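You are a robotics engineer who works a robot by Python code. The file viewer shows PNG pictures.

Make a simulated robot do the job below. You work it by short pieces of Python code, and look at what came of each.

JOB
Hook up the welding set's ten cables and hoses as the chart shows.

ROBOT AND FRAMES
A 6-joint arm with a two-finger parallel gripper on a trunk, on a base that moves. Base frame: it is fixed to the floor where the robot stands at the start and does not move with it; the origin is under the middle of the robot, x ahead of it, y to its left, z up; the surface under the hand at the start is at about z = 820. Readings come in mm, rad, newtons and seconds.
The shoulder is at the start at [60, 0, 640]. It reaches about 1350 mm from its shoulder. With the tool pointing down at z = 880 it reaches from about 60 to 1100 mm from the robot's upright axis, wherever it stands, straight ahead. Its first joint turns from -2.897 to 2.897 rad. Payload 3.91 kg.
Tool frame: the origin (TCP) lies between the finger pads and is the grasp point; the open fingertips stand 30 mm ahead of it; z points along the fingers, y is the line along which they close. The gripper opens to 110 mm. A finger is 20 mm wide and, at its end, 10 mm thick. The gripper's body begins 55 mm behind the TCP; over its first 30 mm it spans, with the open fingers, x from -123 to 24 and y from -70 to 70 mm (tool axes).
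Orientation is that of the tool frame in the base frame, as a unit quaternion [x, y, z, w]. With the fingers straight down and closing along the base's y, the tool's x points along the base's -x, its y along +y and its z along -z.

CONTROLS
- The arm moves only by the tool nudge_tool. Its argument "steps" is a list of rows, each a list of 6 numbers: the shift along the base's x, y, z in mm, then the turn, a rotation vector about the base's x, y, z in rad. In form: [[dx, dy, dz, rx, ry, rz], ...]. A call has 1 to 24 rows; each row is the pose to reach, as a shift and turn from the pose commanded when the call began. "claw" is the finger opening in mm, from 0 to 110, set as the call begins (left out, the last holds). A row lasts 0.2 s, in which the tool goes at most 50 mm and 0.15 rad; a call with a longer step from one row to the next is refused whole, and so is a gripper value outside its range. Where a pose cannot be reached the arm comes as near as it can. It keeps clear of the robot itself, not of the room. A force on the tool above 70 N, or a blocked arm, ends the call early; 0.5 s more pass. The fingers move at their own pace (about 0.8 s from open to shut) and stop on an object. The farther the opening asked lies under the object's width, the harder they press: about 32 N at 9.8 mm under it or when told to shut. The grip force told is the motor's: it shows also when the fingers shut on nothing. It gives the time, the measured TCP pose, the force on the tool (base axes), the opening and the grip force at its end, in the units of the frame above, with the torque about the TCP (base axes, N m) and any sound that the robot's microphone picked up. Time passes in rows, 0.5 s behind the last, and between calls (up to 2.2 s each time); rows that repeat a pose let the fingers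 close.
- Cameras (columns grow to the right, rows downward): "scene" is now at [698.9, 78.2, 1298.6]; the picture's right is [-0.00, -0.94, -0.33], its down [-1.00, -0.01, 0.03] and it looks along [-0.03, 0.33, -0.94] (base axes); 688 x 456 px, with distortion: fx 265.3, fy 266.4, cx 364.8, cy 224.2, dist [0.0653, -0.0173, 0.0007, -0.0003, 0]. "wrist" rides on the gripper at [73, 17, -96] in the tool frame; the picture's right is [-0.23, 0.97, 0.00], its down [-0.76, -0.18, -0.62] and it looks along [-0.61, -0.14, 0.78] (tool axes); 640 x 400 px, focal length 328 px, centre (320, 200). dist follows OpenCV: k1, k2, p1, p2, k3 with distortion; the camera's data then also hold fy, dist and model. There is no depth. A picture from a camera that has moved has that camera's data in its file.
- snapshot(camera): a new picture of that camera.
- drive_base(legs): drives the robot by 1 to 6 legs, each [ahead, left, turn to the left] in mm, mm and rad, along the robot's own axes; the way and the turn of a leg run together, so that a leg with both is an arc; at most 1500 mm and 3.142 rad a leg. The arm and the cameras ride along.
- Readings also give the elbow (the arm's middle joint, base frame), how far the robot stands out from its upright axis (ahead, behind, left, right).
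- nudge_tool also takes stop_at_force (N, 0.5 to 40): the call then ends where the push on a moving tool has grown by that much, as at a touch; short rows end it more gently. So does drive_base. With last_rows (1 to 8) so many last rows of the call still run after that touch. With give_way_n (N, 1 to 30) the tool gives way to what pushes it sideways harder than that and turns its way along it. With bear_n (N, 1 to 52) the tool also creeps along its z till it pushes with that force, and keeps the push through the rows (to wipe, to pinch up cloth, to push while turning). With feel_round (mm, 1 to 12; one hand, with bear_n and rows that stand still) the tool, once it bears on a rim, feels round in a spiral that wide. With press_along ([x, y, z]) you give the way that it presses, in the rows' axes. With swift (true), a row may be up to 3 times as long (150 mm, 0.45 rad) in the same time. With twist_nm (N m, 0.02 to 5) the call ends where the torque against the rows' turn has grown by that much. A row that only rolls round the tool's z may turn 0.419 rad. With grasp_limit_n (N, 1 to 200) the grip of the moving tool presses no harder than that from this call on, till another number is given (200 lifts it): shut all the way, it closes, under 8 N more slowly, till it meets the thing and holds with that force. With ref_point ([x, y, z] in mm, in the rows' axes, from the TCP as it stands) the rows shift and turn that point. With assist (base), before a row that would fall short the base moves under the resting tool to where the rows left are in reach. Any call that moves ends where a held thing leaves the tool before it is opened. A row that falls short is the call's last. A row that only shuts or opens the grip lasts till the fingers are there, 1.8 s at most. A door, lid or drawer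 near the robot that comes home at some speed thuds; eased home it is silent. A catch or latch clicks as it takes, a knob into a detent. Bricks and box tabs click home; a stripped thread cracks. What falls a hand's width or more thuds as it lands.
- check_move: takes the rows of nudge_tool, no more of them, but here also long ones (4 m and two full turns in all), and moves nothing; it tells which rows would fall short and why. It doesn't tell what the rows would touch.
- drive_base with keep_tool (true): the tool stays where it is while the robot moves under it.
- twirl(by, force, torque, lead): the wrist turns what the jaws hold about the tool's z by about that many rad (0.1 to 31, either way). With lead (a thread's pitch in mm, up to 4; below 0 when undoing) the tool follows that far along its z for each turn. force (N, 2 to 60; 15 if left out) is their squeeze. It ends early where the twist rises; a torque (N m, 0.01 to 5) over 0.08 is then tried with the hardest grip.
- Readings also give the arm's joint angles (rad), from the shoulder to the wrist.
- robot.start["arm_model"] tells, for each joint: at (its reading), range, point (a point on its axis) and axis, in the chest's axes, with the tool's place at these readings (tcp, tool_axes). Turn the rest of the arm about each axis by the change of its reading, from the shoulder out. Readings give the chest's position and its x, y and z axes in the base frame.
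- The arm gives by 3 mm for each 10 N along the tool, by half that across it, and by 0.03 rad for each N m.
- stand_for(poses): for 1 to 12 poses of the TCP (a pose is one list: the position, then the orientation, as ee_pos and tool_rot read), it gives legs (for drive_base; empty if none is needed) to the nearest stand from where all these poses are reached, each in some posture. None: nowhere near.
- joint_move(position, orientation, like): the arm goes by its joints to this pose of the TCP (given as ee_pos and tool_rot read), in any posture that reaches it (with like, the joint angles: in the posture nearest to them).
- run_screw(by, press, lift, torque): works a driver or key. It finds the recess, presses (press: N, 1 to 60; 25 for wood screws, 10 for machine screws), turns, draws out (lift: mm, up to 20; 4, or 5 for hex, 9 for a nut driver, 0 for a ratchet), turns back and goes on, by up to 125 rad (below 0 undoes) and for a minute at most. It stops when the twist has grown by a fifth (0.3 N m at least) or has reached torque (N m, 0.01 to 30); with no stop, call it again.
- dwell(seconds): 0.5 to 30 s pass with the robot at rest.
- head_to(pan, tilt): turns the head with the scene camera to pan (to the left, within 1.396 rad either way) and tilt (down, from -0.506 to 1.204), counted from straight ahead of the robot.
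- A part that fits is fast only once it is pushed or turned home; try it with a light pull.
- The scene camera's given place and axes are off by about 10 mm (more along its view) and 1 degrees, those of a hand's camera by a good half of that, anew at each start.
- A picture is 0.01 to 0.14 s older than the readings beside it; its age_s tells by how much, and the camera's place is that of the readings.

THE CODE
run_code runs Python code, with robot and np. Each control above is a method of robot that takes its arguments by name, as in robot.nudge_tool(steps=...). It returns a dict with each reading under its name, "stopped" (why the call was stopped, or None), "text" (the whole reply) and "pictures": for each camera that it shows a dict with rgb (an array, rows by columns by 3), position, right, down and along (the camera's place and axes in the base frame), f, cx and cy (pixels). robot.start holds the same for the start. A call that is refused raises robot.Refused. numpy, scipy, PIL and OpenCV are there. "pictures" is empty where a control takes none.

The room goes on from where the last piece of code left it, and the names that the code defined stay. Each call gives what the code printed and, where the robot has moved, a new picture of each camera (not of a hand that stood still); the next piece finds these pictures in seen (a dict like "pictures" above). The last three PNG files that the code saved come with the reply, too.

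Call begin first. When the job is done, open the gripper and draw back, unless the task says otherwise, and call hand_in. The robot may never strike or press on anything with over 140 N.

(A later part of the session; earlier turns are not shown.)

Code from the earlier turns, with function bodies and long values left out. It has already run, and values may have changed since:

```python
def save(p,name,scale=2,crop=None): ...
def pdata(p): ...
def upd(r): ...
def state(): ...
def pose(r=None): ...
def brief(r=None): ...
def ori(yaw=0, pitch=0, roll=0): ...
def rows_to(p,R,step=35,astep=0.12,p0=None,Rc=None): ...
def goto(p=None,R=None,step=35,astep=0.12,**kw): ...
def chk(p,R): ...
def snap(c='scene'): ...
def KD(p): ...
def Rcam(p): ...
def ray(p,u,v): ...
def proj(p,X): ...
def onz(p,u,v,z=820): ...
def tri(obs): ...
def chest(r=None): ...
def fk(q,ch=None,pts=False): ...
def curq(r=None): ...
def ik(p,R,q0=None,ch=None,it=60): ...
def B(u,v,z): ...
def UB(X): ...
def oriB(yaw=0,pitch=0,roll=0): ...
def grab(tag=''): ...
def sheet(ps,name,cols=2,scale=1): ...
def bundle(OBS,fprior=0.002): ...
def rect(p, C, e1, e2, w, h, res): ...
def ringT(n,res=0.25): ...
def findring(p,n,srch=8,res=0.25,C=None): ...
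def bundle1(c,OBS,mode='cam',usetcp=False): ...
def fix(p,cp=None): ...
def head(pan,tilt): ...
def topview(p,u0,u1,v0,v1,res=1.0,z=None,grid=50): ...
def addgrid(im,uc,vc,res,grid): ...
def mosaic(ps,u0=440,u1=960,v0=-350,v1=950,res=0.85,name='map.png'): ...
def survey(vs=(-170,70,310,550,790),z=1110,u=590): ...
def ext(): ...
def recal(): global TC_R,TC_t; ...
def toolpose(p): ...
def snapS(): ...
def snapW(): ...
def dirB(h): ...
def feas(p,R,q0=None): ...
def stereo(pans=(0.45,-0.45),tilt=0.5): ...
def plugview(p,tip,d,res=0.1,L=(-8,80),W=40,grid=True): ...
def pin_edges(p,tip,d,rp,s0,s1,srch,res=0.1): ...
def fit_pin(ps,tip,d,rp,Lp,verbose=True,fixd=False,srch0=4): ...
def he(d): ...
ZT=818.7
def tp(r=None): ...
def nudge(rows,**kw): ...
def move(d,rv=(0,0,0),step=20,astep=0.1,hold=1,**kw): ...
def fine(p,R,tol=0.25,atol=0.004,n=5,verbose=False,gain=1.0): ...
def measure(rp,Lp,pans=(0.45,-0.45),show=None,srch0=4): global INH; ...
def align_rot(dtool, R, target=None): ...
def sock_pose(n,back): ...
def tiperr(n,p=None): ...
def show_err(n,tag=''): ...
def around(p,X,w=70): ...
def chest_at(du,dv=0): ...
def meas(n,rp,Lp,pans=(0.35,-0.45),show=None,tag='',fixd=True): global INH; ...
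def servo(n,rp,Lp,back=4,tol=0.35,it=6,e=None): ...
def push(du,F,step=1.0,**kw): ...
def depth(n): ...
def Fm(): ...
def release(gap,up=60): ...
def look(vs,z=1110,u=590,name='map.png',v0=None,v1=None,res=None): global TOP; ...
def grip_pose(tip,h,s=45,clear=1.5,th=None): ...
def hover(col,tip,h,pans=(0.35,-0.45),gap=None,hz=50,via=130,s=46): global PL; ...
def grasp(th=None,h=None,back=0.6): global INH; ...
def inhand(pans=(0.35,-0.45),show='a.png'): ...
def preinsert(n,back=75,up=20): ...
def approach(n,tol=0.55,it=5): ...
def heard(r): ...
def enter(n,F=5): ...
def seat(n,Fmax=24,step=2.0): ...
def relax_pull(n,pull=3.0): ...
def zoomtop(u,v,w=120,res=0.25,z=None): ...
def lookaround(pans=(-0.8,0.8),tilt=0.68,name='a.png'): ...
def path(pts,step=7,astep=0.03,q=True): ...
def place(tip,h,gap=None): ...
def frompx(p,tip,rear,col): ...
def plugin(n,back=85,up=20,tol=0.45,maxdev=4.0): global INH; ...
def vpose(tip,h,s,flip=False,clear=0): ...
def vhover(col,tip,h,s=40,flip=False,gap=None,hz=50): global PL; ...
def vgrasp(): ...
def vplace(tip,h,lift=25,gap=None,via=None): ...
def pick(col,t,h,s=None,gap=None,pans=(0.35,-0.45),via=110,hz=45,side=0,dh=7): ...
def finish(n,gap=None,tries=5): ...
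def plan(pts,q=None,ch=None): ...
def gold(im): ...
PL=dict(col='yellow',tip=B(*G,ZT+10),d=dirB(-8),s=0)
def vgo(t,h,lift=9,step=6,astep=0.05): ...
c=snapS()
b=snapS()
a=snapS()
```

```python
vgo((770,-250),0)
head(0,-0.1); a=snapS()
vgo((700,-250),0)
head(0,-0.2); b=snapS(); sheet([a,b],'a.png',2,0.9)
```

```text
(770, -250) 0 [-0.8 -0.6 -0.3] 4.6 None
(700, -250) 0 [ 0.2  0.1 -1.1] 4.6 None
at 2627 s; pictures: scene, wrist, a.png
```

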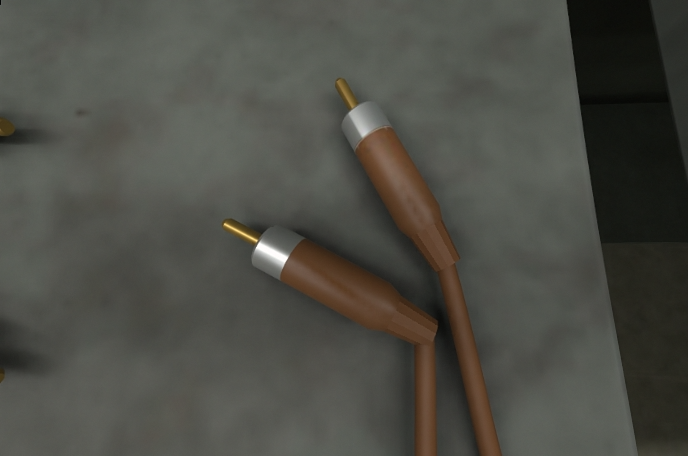

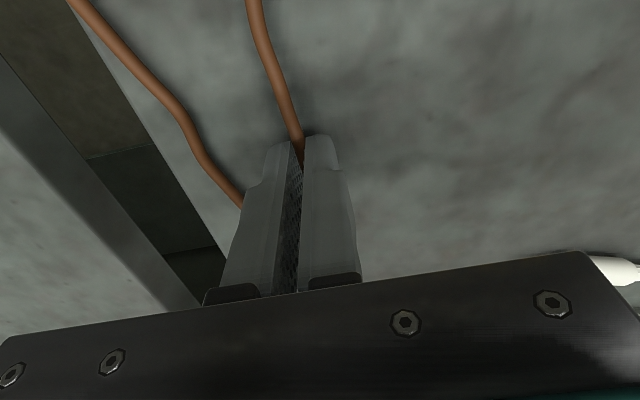

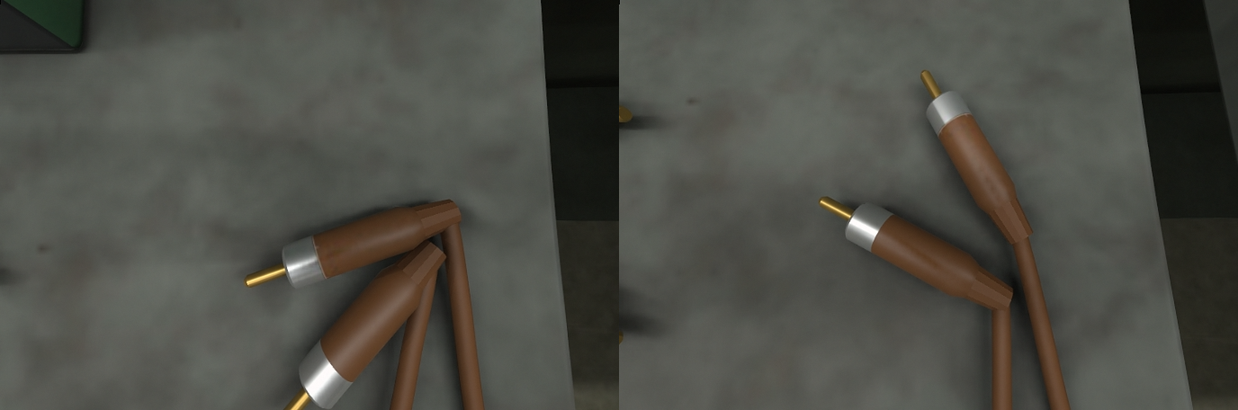

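```python
head(0,0.5)
vplace((700,-250),0,lift=0.5,gap=14)
look([-150,80],z=1130,u=600,v0=-380,v1=330)
```

```text
STOPPED: stopped in row 2: the force on the tool changed by as much as was asked; the commanded pose now lies on the row's line, as far along as the tool got
place dz 2.9
at 2642 s; pictures: scene, wrist, map.png
```

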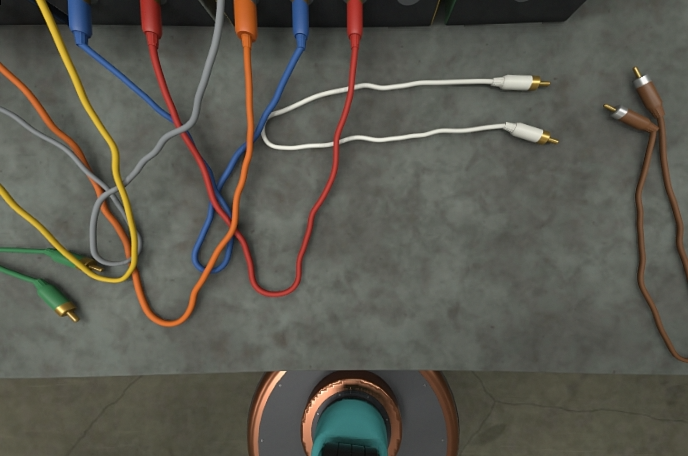

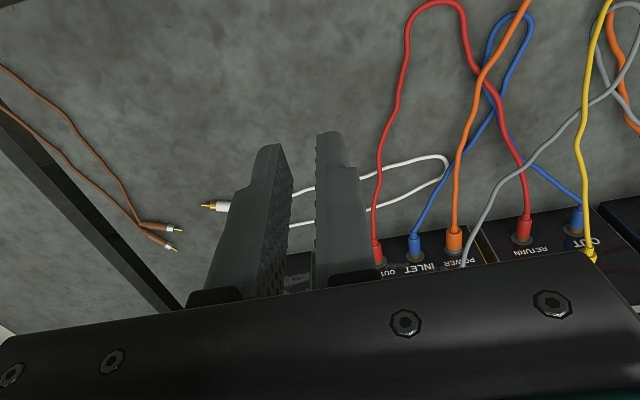

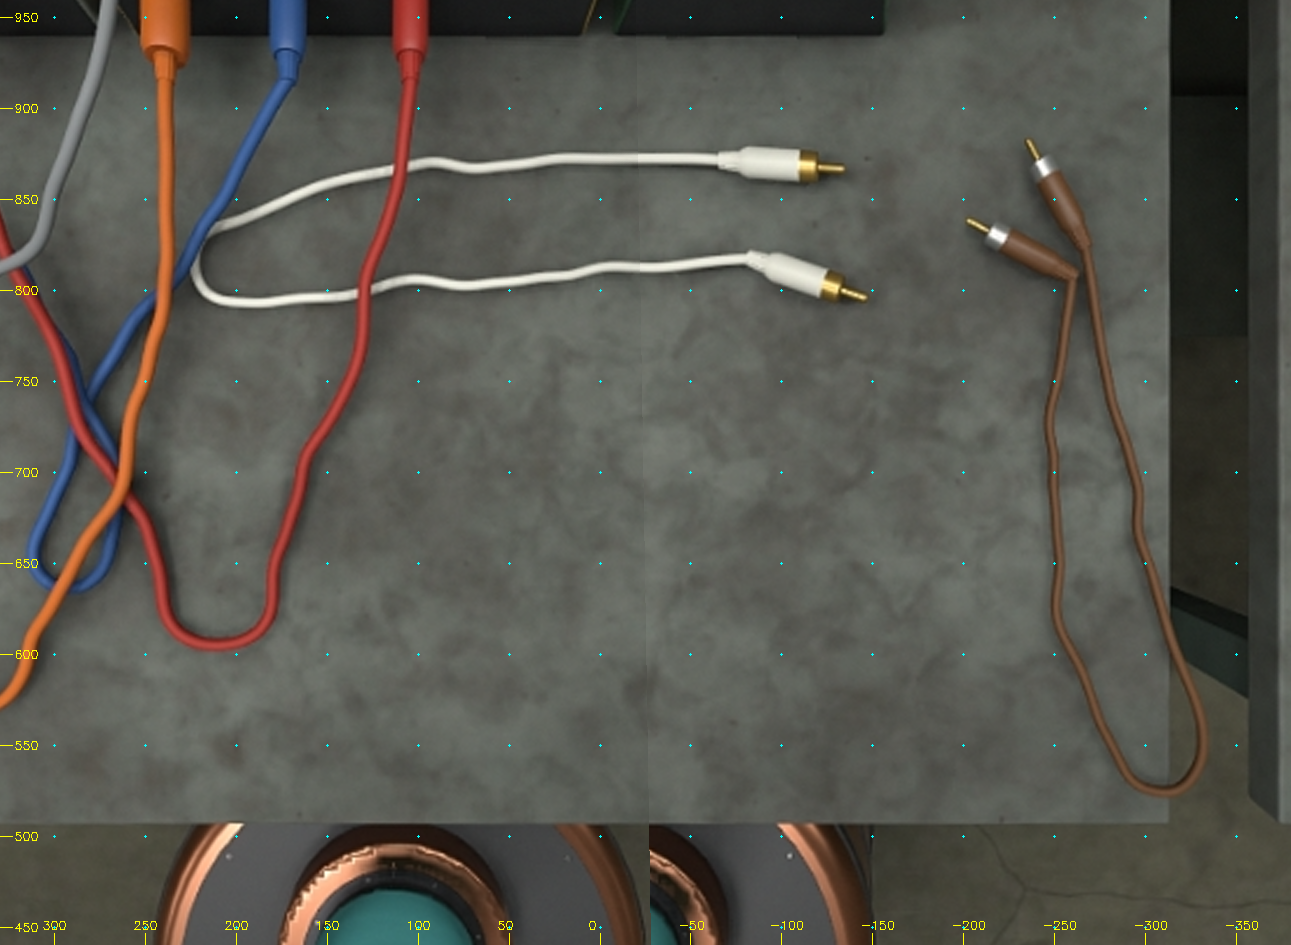

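```python
vhover('cable',(650,-253),0,s=0,flip=False,gap=20,hz=35)
```

```text
(True, array([ 0.683,  0.089,  1.887, -0.001,  1.165, -0.674]))
at 2648 s; pictures: scene, wrist, a.png
```

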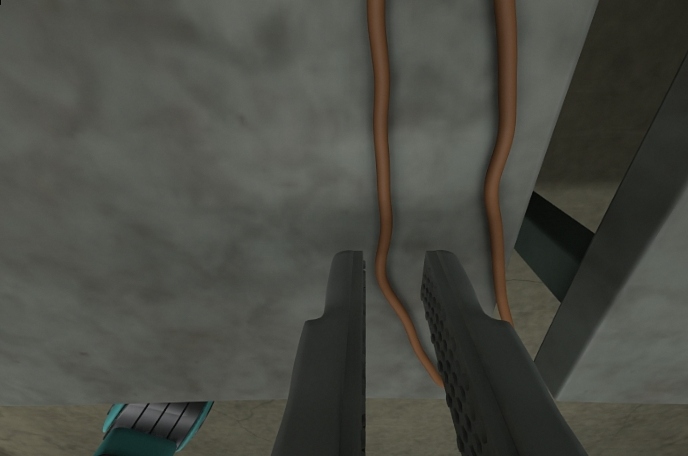

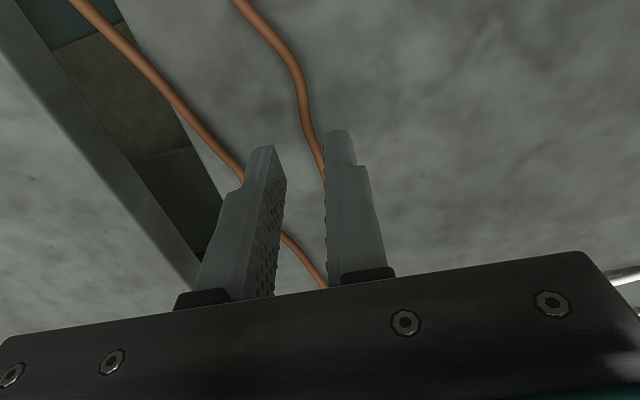

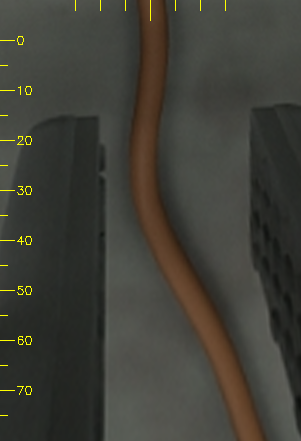

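```python
vgrasp(); move([0,0,5],step=4)
vgo((655,-215),-14,lift=6)
vplace((655,-215),-14,lift=0.5,gap=14)
look([-100],z=1130,u=600,v0=-380,v1=250)
```

```text
STOPPED: stopped in row 16: the force on the tool changed by as much as was asked; the commanded pose now lies on the row's line, as far along as the tool got
touch dz 1.3
gap 4.7
(655, -215) -14 [-0.  -0.3  0.2] 4.7 None
STOPPED: stopped in row 2: the force on the tool changed by as much as was asked; the commanded pose now lies on the row's line, as far along as the tool got
place dz 2.0
at 2668 s; pictures: scene, wrist, map.png
```

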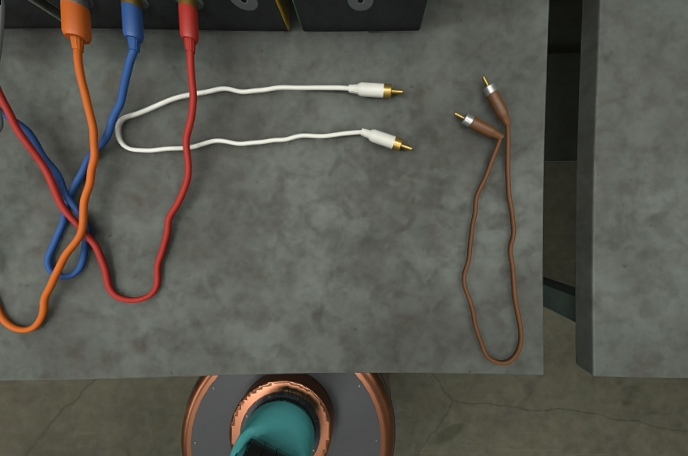

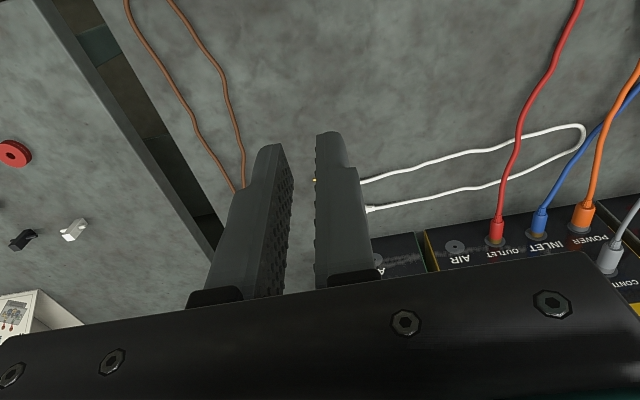

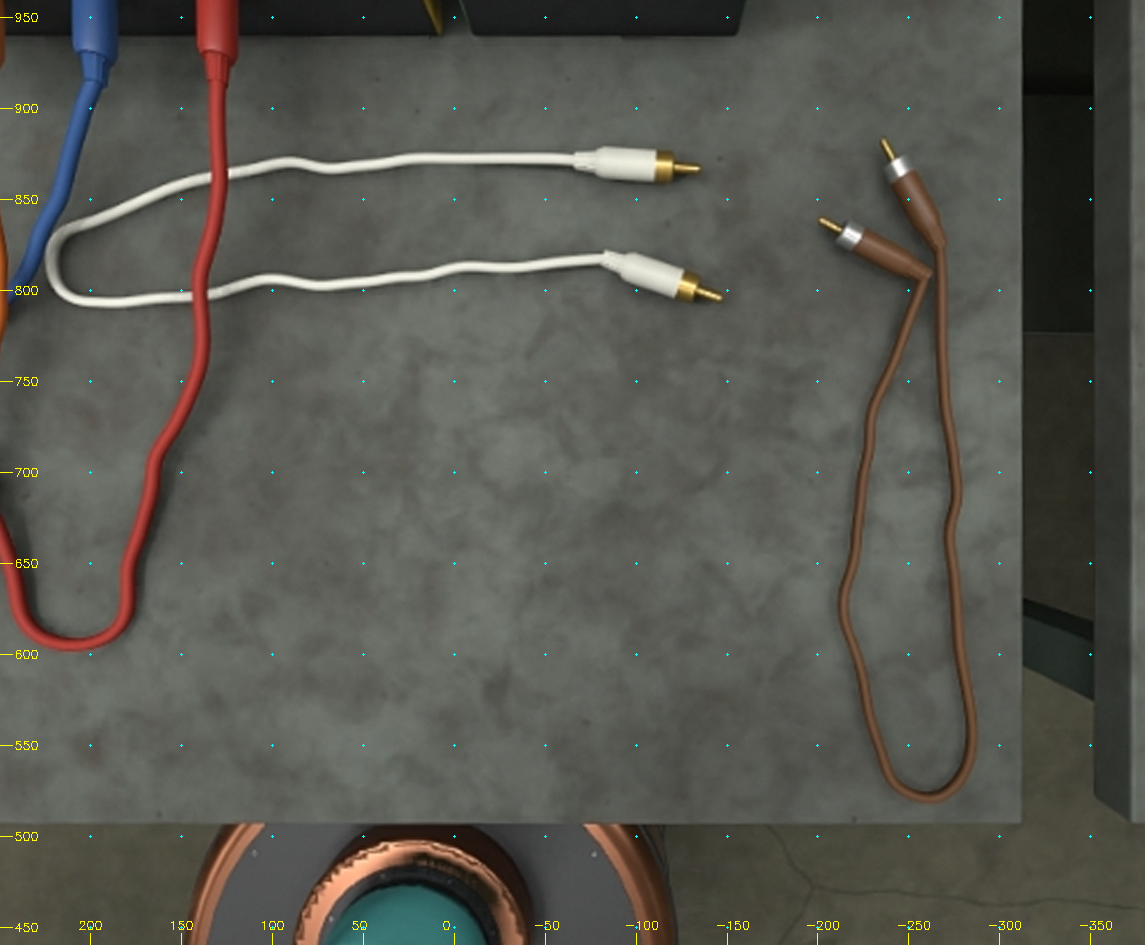

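```python
x=UB(pose()[0])
goto(B(720,50,1050),oriB(-45,0))
vhover('cable',(804,55),-92,s=0,flip=False,gap=20,hz=35)
```

```text
(True, array([ 0.13 ,  0.122,  1.845, -0.   ,  1.174,  1.485]))
at 2675 s; pictures: scene, wrist, a.png
```

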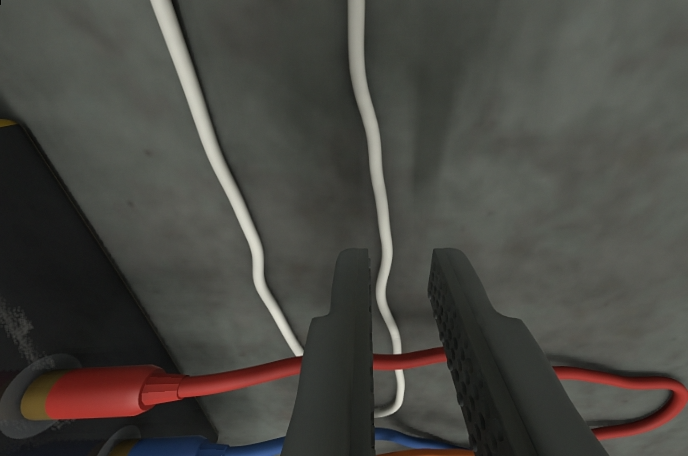

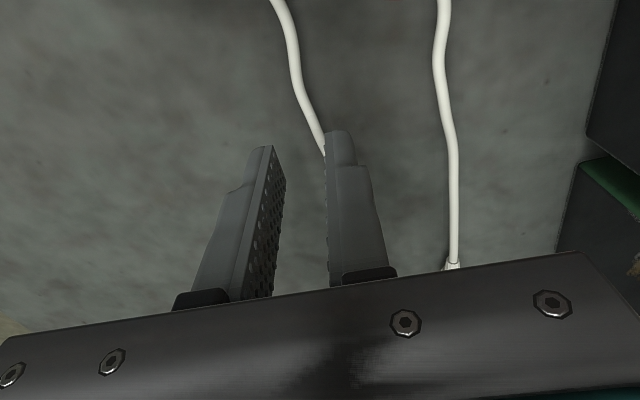

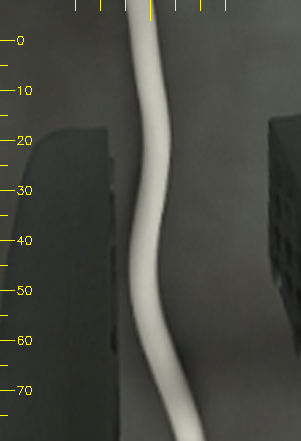

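```python
PL['tip']=B(805,55,ZT+2.5)
vgrasp(); move([0,0,4],step=4)
vgo((775,15),-97,lift=5)
vgo((740,-35),-92,lift=5)
b=snapS(); head(0,-0.3); a=snapS(); head(0,0.5); sheet([a,b],'a.png',2,0.9)
```

```text
STOPPED: stopped in row 16: the force on the tool changed by as much as was asked; the commanded pose now lies on the row's line, as far along as the tool got
touch dz 1.3
gap 4.7
(775, 15) -97 [0.4 0.4 0. ] 4.7 None
(740, -35) -92 [1.  0.7 0.2] 4.7 None
at 2691 s; pictures: scene, wrist, a.png
```

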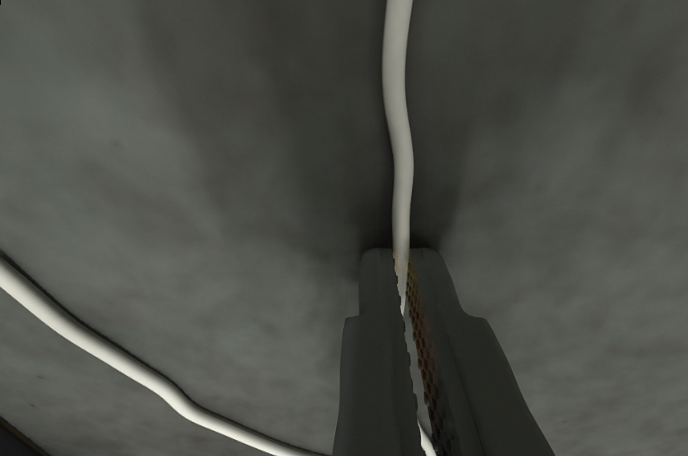

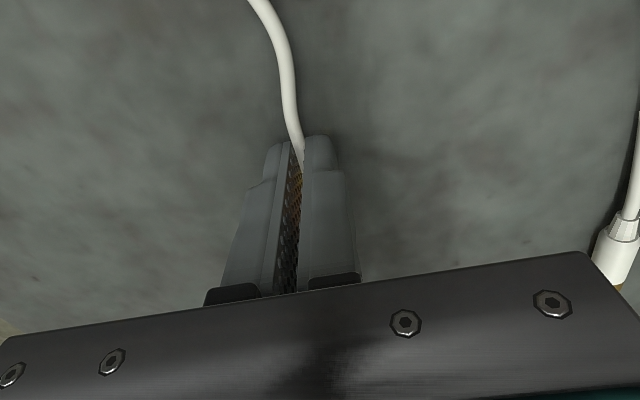

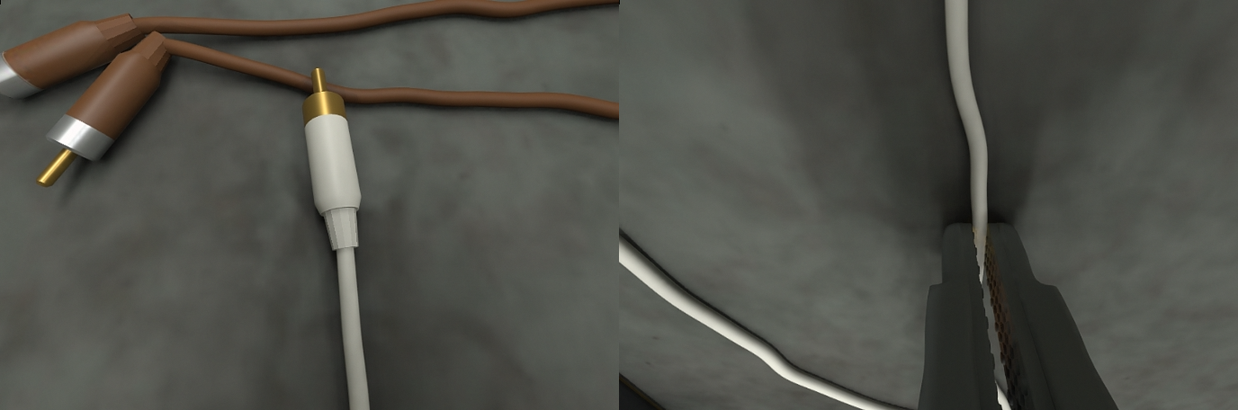

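```python
vgo((700,-28),-74,lift=5)
vgo((655,-35),-52,lift=5)
b=snapS(); head(0,-0.3); a=snapS(); head(0,0.5); sheet([a,b],'a.png',2,0.9)
```

```text
(700, -28) -74 [-0.5  0.7  0.2] 4.7 None
(655, -35) -52 [ 0.3 -0.   0.5] 4.7 None
at 2699 s; pictures: scene, wrist, a.png
```

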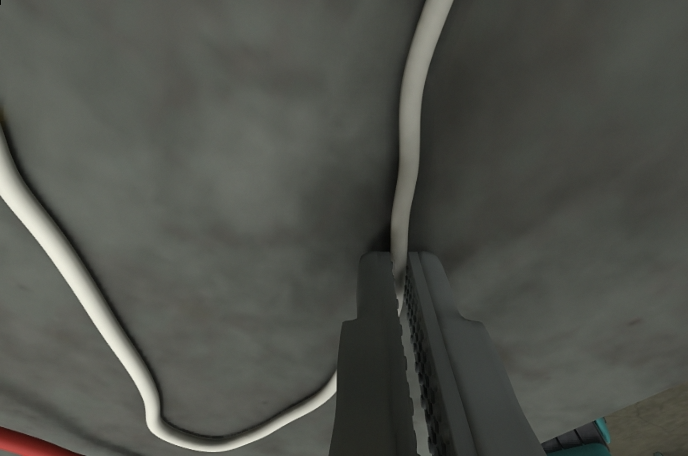

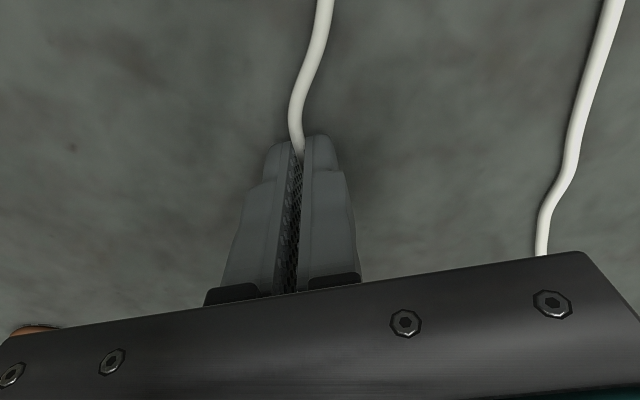

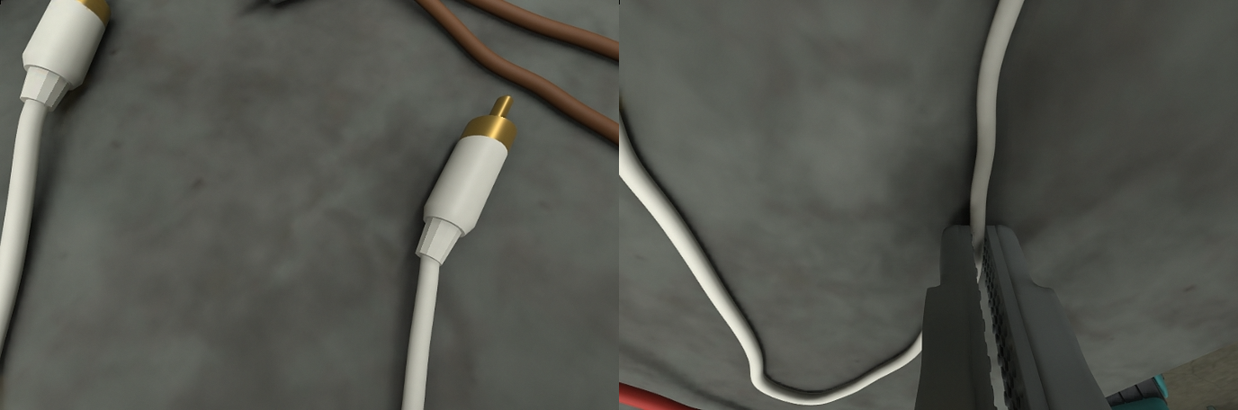

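```python
vgo((635,-50),-28,lift=5)
vgo((655,-60),-15,lift=5)
vplace((655,-60),-15,lift=0.5,gap=14)
look([-30],z=1130,u=600,v0=-330,v1=280)
```

```text
(635, -50) -28 [ 0.6 -0.3  0.5] 4.7 None
(655, -60) -15 [0.1 0.1 0.7] 4.7 None
STOPPED: stopped in row 1: the force on the tool changed by as much as was asked; the commanded pose now lies on the row's line, as far along as the tool got
place dz 2.3
at 2714 s; pictures: scene, wrist, map.png
```

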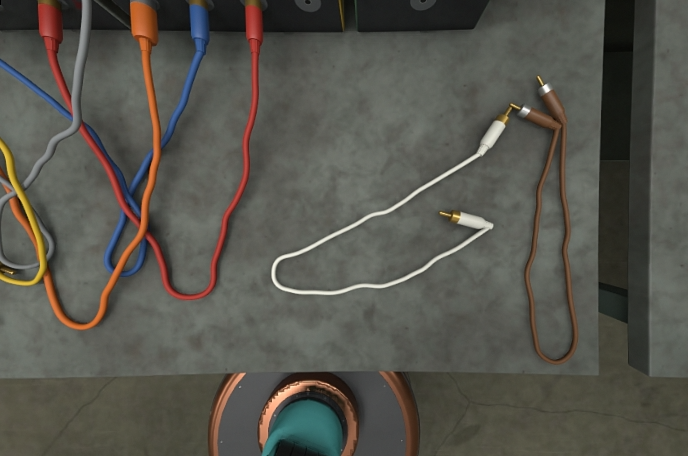

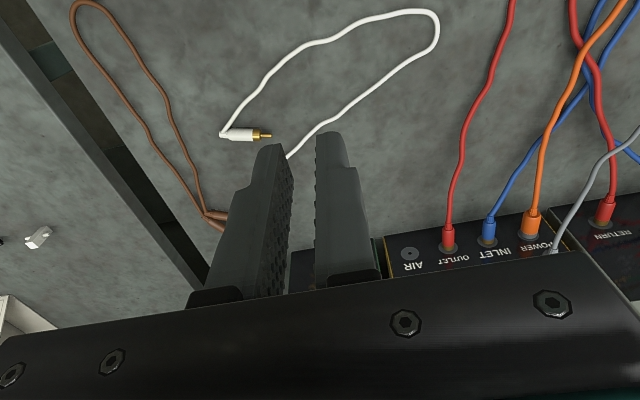

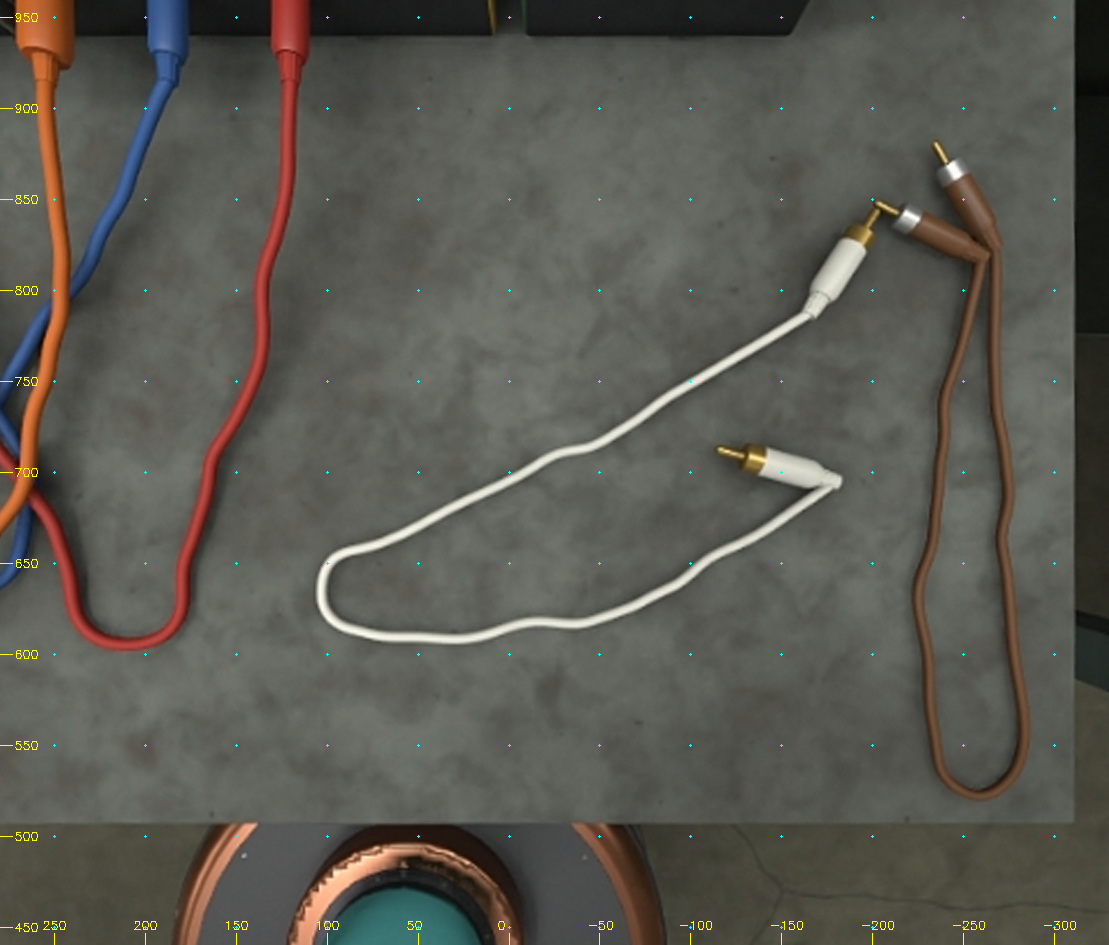

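```python
t,h=frompx(seen['scene'],(512,105),(481,153),'white'); print(t,h)
hover('white',t,h,s=42,via=110,hz=45)
```

```text
tip [ 845.5 -203.   827.7] heading -32.3 len 69.0
[ 845.537 -202.97 ] -32.281827647709925
feasible True [ 0.43  0.02  2.09 -0.46  0.24  0.55] True [ 0.43 -0.04  1.95 -0.25  0.43  0.33]
pin tip [ 846.37 -202.93  826.9 ] head -33.8 elev 4.0 res 0.98 w [4.83, 5.21, 5.0] n [15, 15, 15]
at 2723 s; pictures: scene, wrist, a.png
```

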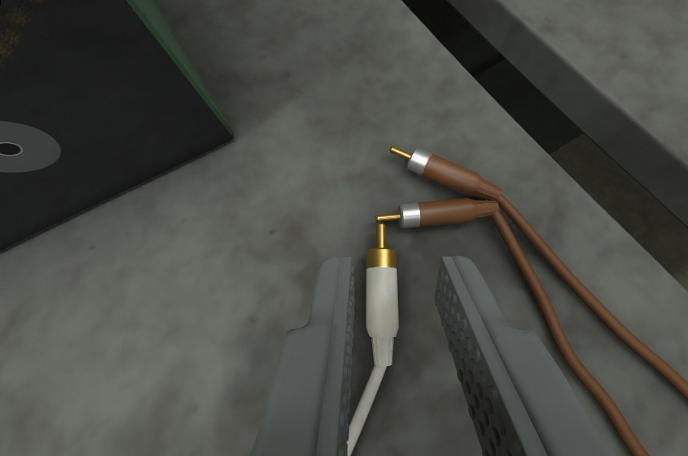

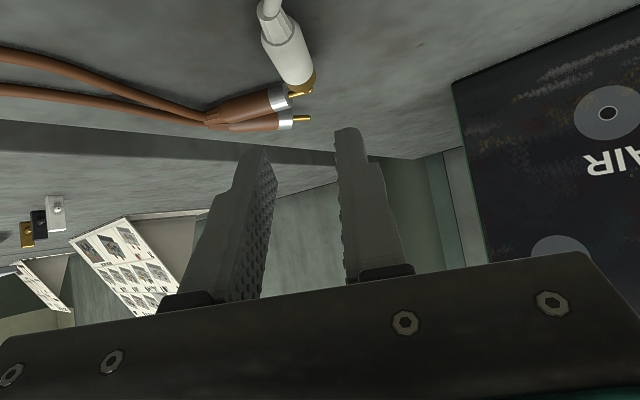

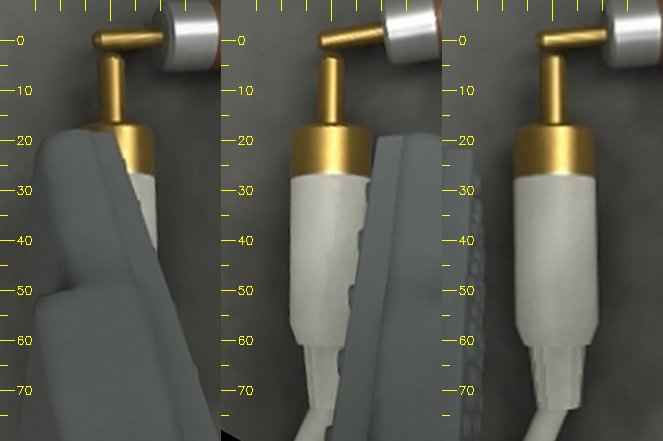

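```python
PL['tip']=PL['tip']-2.5*dirB(-33.5); PL['tip'][2]=ZT+9
grasp(h=-33.5)
move(B(-5,3,12),step=4); move(B(0,10,40),step=7); print(UB(pose()[0]))
p,R=sock_pose('fAIR',70); print(UB(p))
```

```text
STOPPED: stopped in row 16: the force on the tool changed by as much as was asked; the commanded pose now lies on the row's line, as far along as the tool got
touch dz 1.7 lateral 0.6 F [0.4, -0.5, 1.1]
gap 14.6 gf 32.0 F [-0.4, -0.1, 1.5]
expected in hand [-23.6   1.4  55.8] [-0.682  0.     0.731]
[ 789.461 -156.189  899.1  ]
[814.839  41.898 889.621]
at 2735 s; pictures: scene, wrist
```

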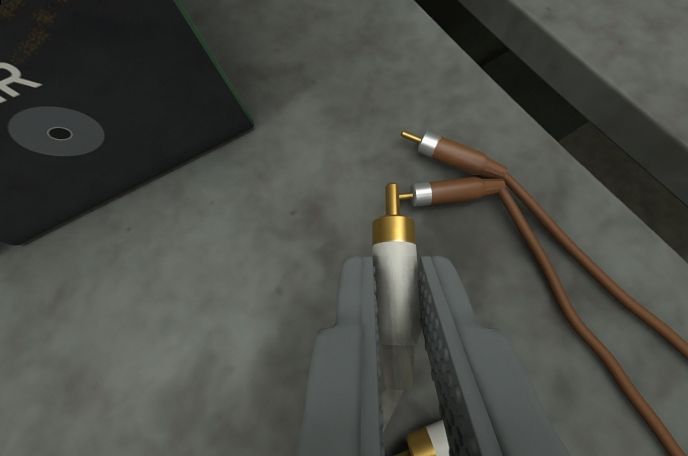

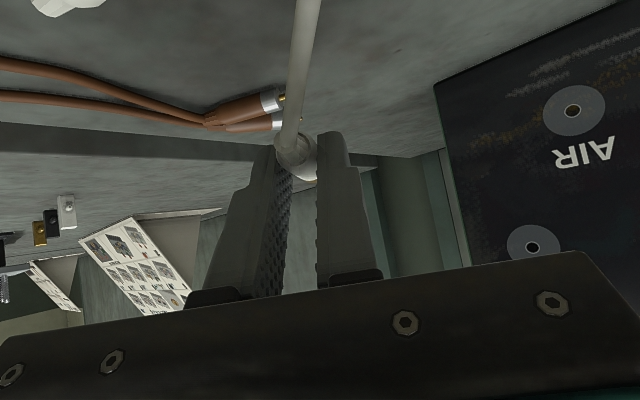

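```python
path([(815,-90,915,-15,47),(825,-20,915,0,47)])
```

```text
(815, -90, 915, -15, 47) F [-0.5 -0.5 -0.9] gap 14.6 []
(825, -20, 915, 0, 47) F [0.1 0.2 0. ] gap 14.6 []
at 2740 s; pictures: scene, wrist
```

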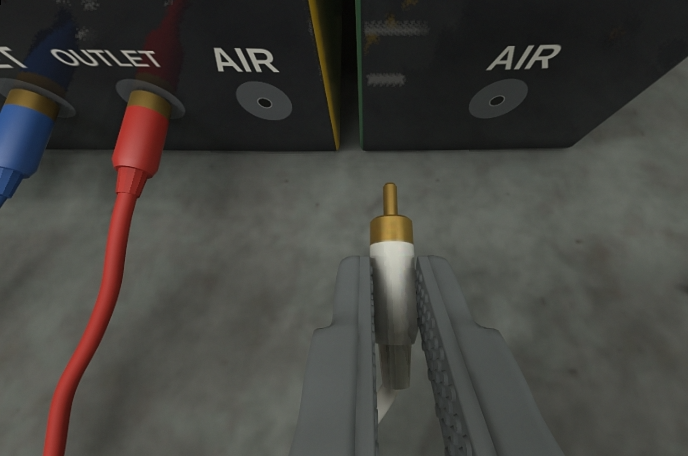

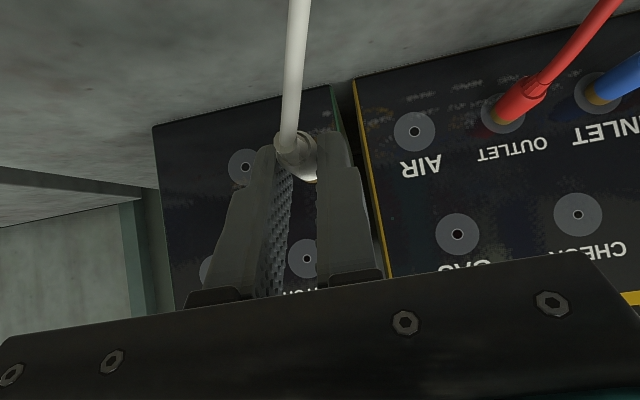

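```python
ok=plugin('fAIR',back=60,up=15,tol=0.6,maxdev=5); print(ok)
```

```text
feasible True [ 0.18 -0.07  2.1   0.42  0.32 -0.52]
pos [809.2, 169.5, 906.6] rot [-0.077, 0.913, 0.031, 0.4] F [0.5, -0.6, -0.1] M [0.01, 0.0, 0.03] gap 14.6 gf 31.5 stop None q [0.188, -0.082, 0.0, 2.086, 0.405, 0.346, -0.515] {}
pin tip [881.84  41.36 885.  ] head -0.1 elev -0.0 res 0.06 w [5.19, 5.17, 5.18] n [14, 15, 15]
in hand [-22.17   0.57  55.68] [-0.677 -0.008  0.736]
dir dev 0.6
 fAIR tip-sock [-13.91   1.02   0.69] ang 0.1 -0.0 inhand [-22.4   0.7  55.6] F [ 0.3 -1.8 -0.2]
 fAIR tip-sock [-3.67 -0.35 -0.09] ang 0.1 -0.0 inhand [-22.2   0.7  55.5] F [-0.1  0.3 -0.1]
enter: depth [4.3 0.  0. ] F [-2.9 -0.3  1.9] []
seat 5.4/5N 8.8/5N 9.7/7N 10.5/11N 12.7/10N 14.6/10N['heard: snap'] 15.1/17N lat [ 0.1 -0. ] F [-16.8   1.9  -0.7]
pull [ 3.5 -1.   0.6] depth before/after 15.1 15.2
done 15 fAIR
True
at 2778 s; pictures: scene, wrist, a.png
```

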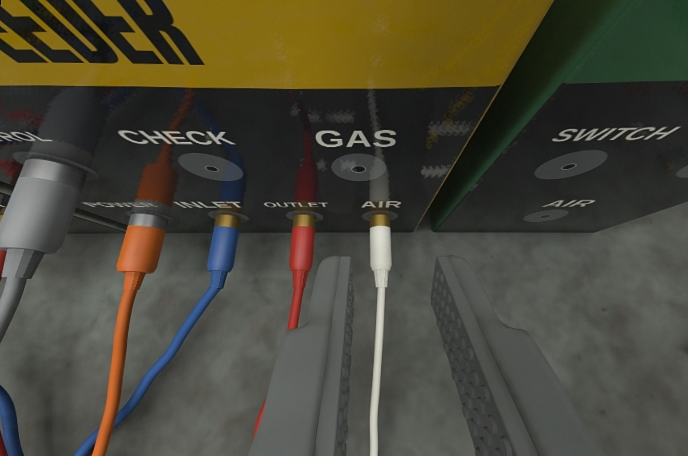

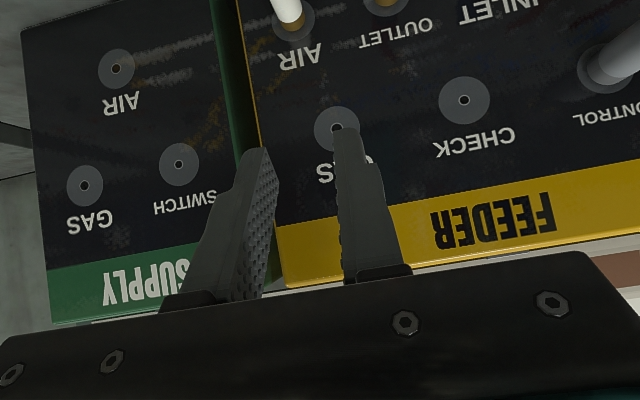

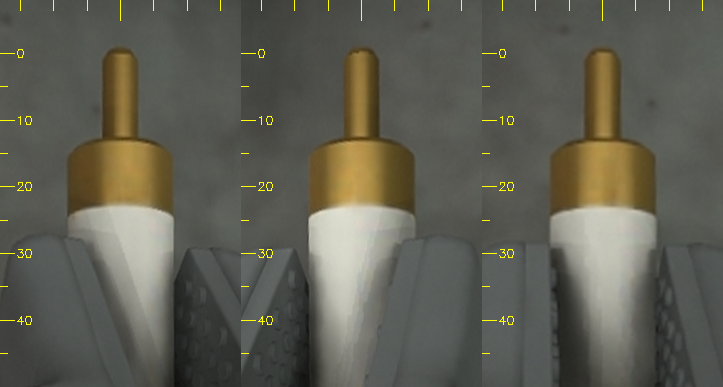

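```python
look([-30],z=1130,u=600,v0=-330,v1=280)
```

```text
at 2784 s; pictures: scene, wrist, map.png
```

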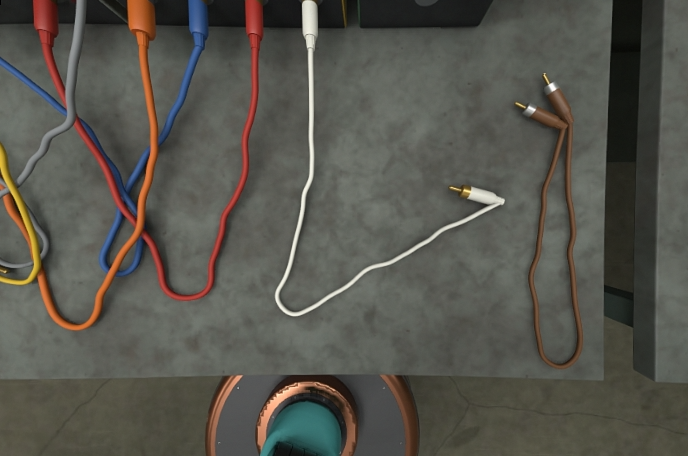

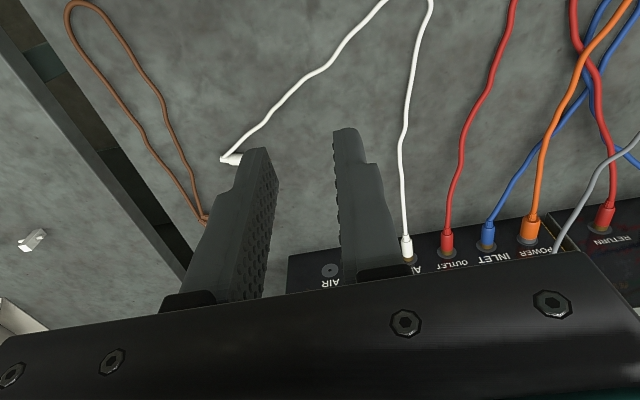

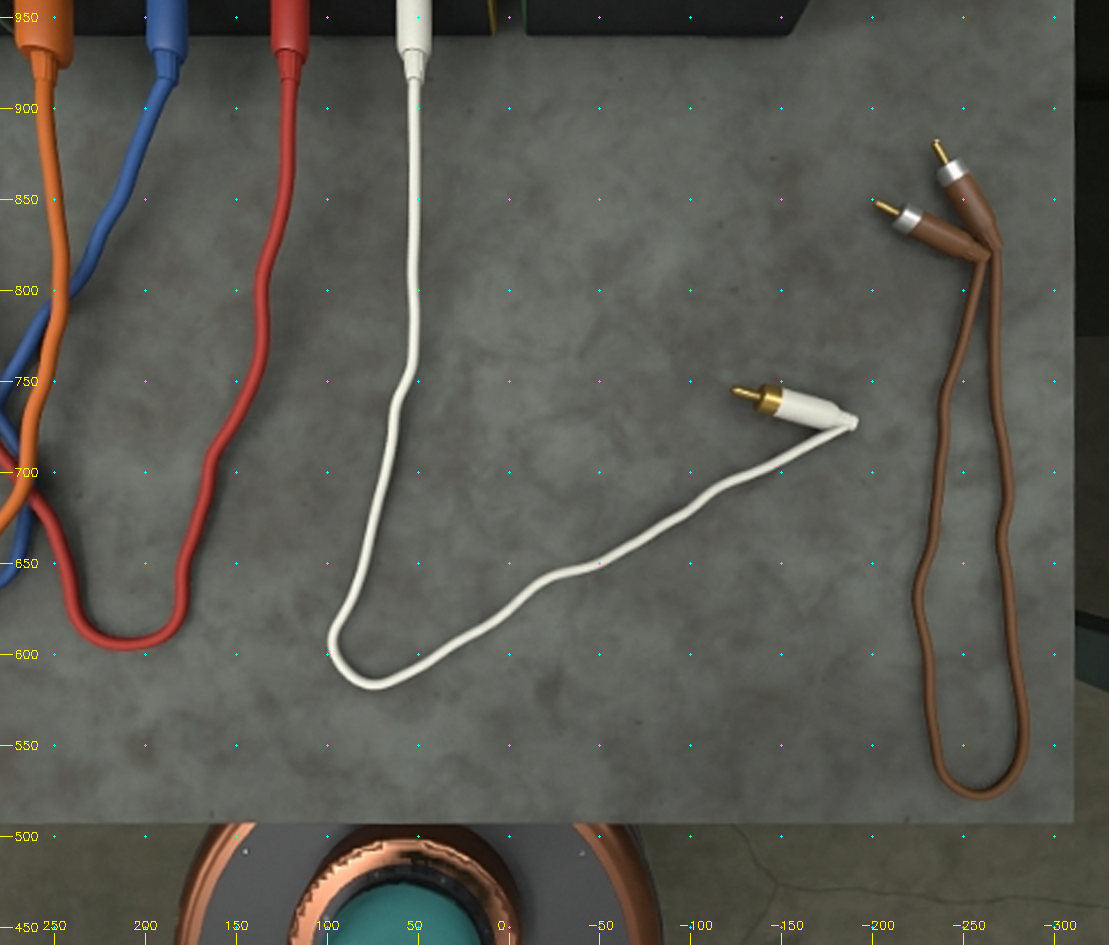

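```python
t,h=frompx(seen['scene'],(449,188),(504,202),'white'); print(t,h)
goto(B(700,-120,1050),oriB(40,0))
vhover('white',t,h,s=29,gap=26,hz=45)
```

```text
tip [ 743.8 -122.4  827.7] heading 75.3 len 70.0
[ 743.76  -122.428] 75.33135513451724
(True, array([ 0.467,  0.117,  1.851, -0.001,  1.173, -1.773]))
at 2791 s; pictures: scene, wrist, a.png
```

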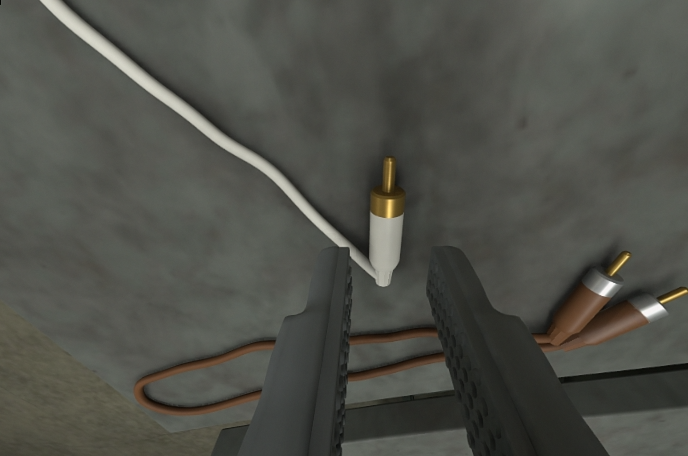

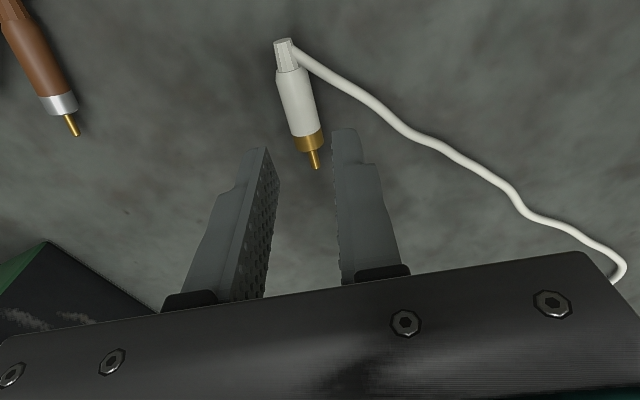

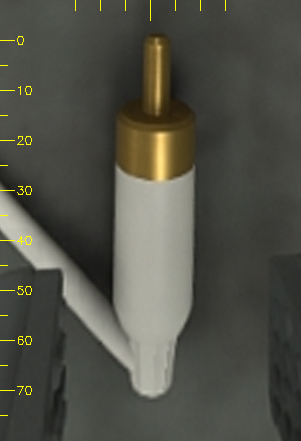

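```python
PL['s']=26; PL['tip']=PL['tip']+1.0*dirB(h-90)
nudge([[0]*6]*3,claw=24)
vgrasp()
vplace((825,-160),-10,lift=12,via=[((790,-140),35)],gap=28)
look([-30],z=1130,u=600,v0=-330,v1=280)
```

```text
STOPPED: stopped in row 15: the force on the tool changed by as much as was asked; the commanded pose now lies on the row's line, as far along as the tool got
touch dz 1.5
gap 15.3
STOPPED: stopped in row 8: the force on the tool changed by as much as was asked; the commanded pose now lies on the row's line, as far along as the tool got
place dz 2.2
at 2817 s; pictures: scene, wrist, map.png
```

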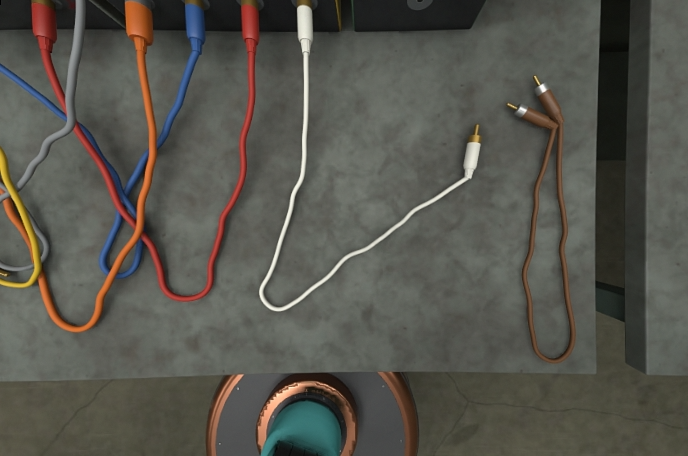

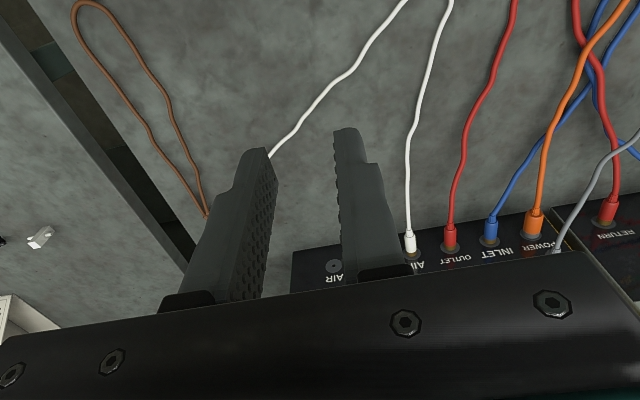

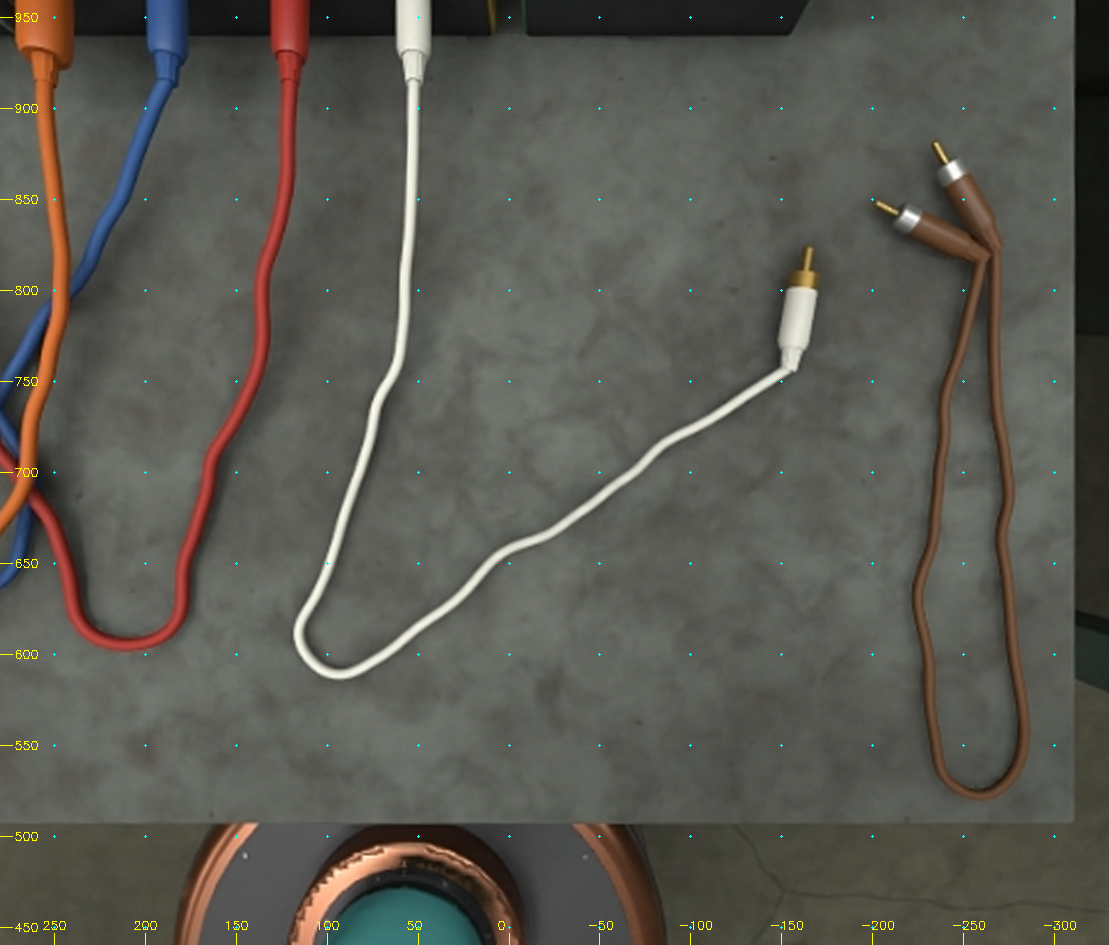

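```python
t,h=frompx(seen['scene'],(477.5,124),(468,177),'white'); print(t,h)
pick('white',t,h,s=42)
move(B(0,5,15),step=4); move(B(10,20,35),step=7)
```

```text
tip [ 823.  -164.7  827.7] heading -9.6 len 67.1
[ 822.983 -164.667] -9.6420721715981
feasible True [ 0.54 -0.02  2.14  0.85  0.35 -1.07] True [ 0.54 -0.09  2.    0.55  0.51 -0.74]
pin tip [ 823.43 -164.08  826.83] head -9.7 elev 3.4 res 0.27 w [5.09, 5.17, 4.93] n [17, 15, 15]
STOPPED: stopped in row 16: the force on the tool changed by as much as was asked; the commanded pose now lies on the row's line, as far along as the tool got
touch dz 1.6 lateral -0.3 F [-0.8, -2.3, 1.0]
gap 14.5 gf 31.9 F [-0.8, -0.7, 1.6]
expected in hand [-23.    1.4  56.9] [-0.682  0.     0.731]
at 2837 s; pictures: scene, wrist, a.png
```

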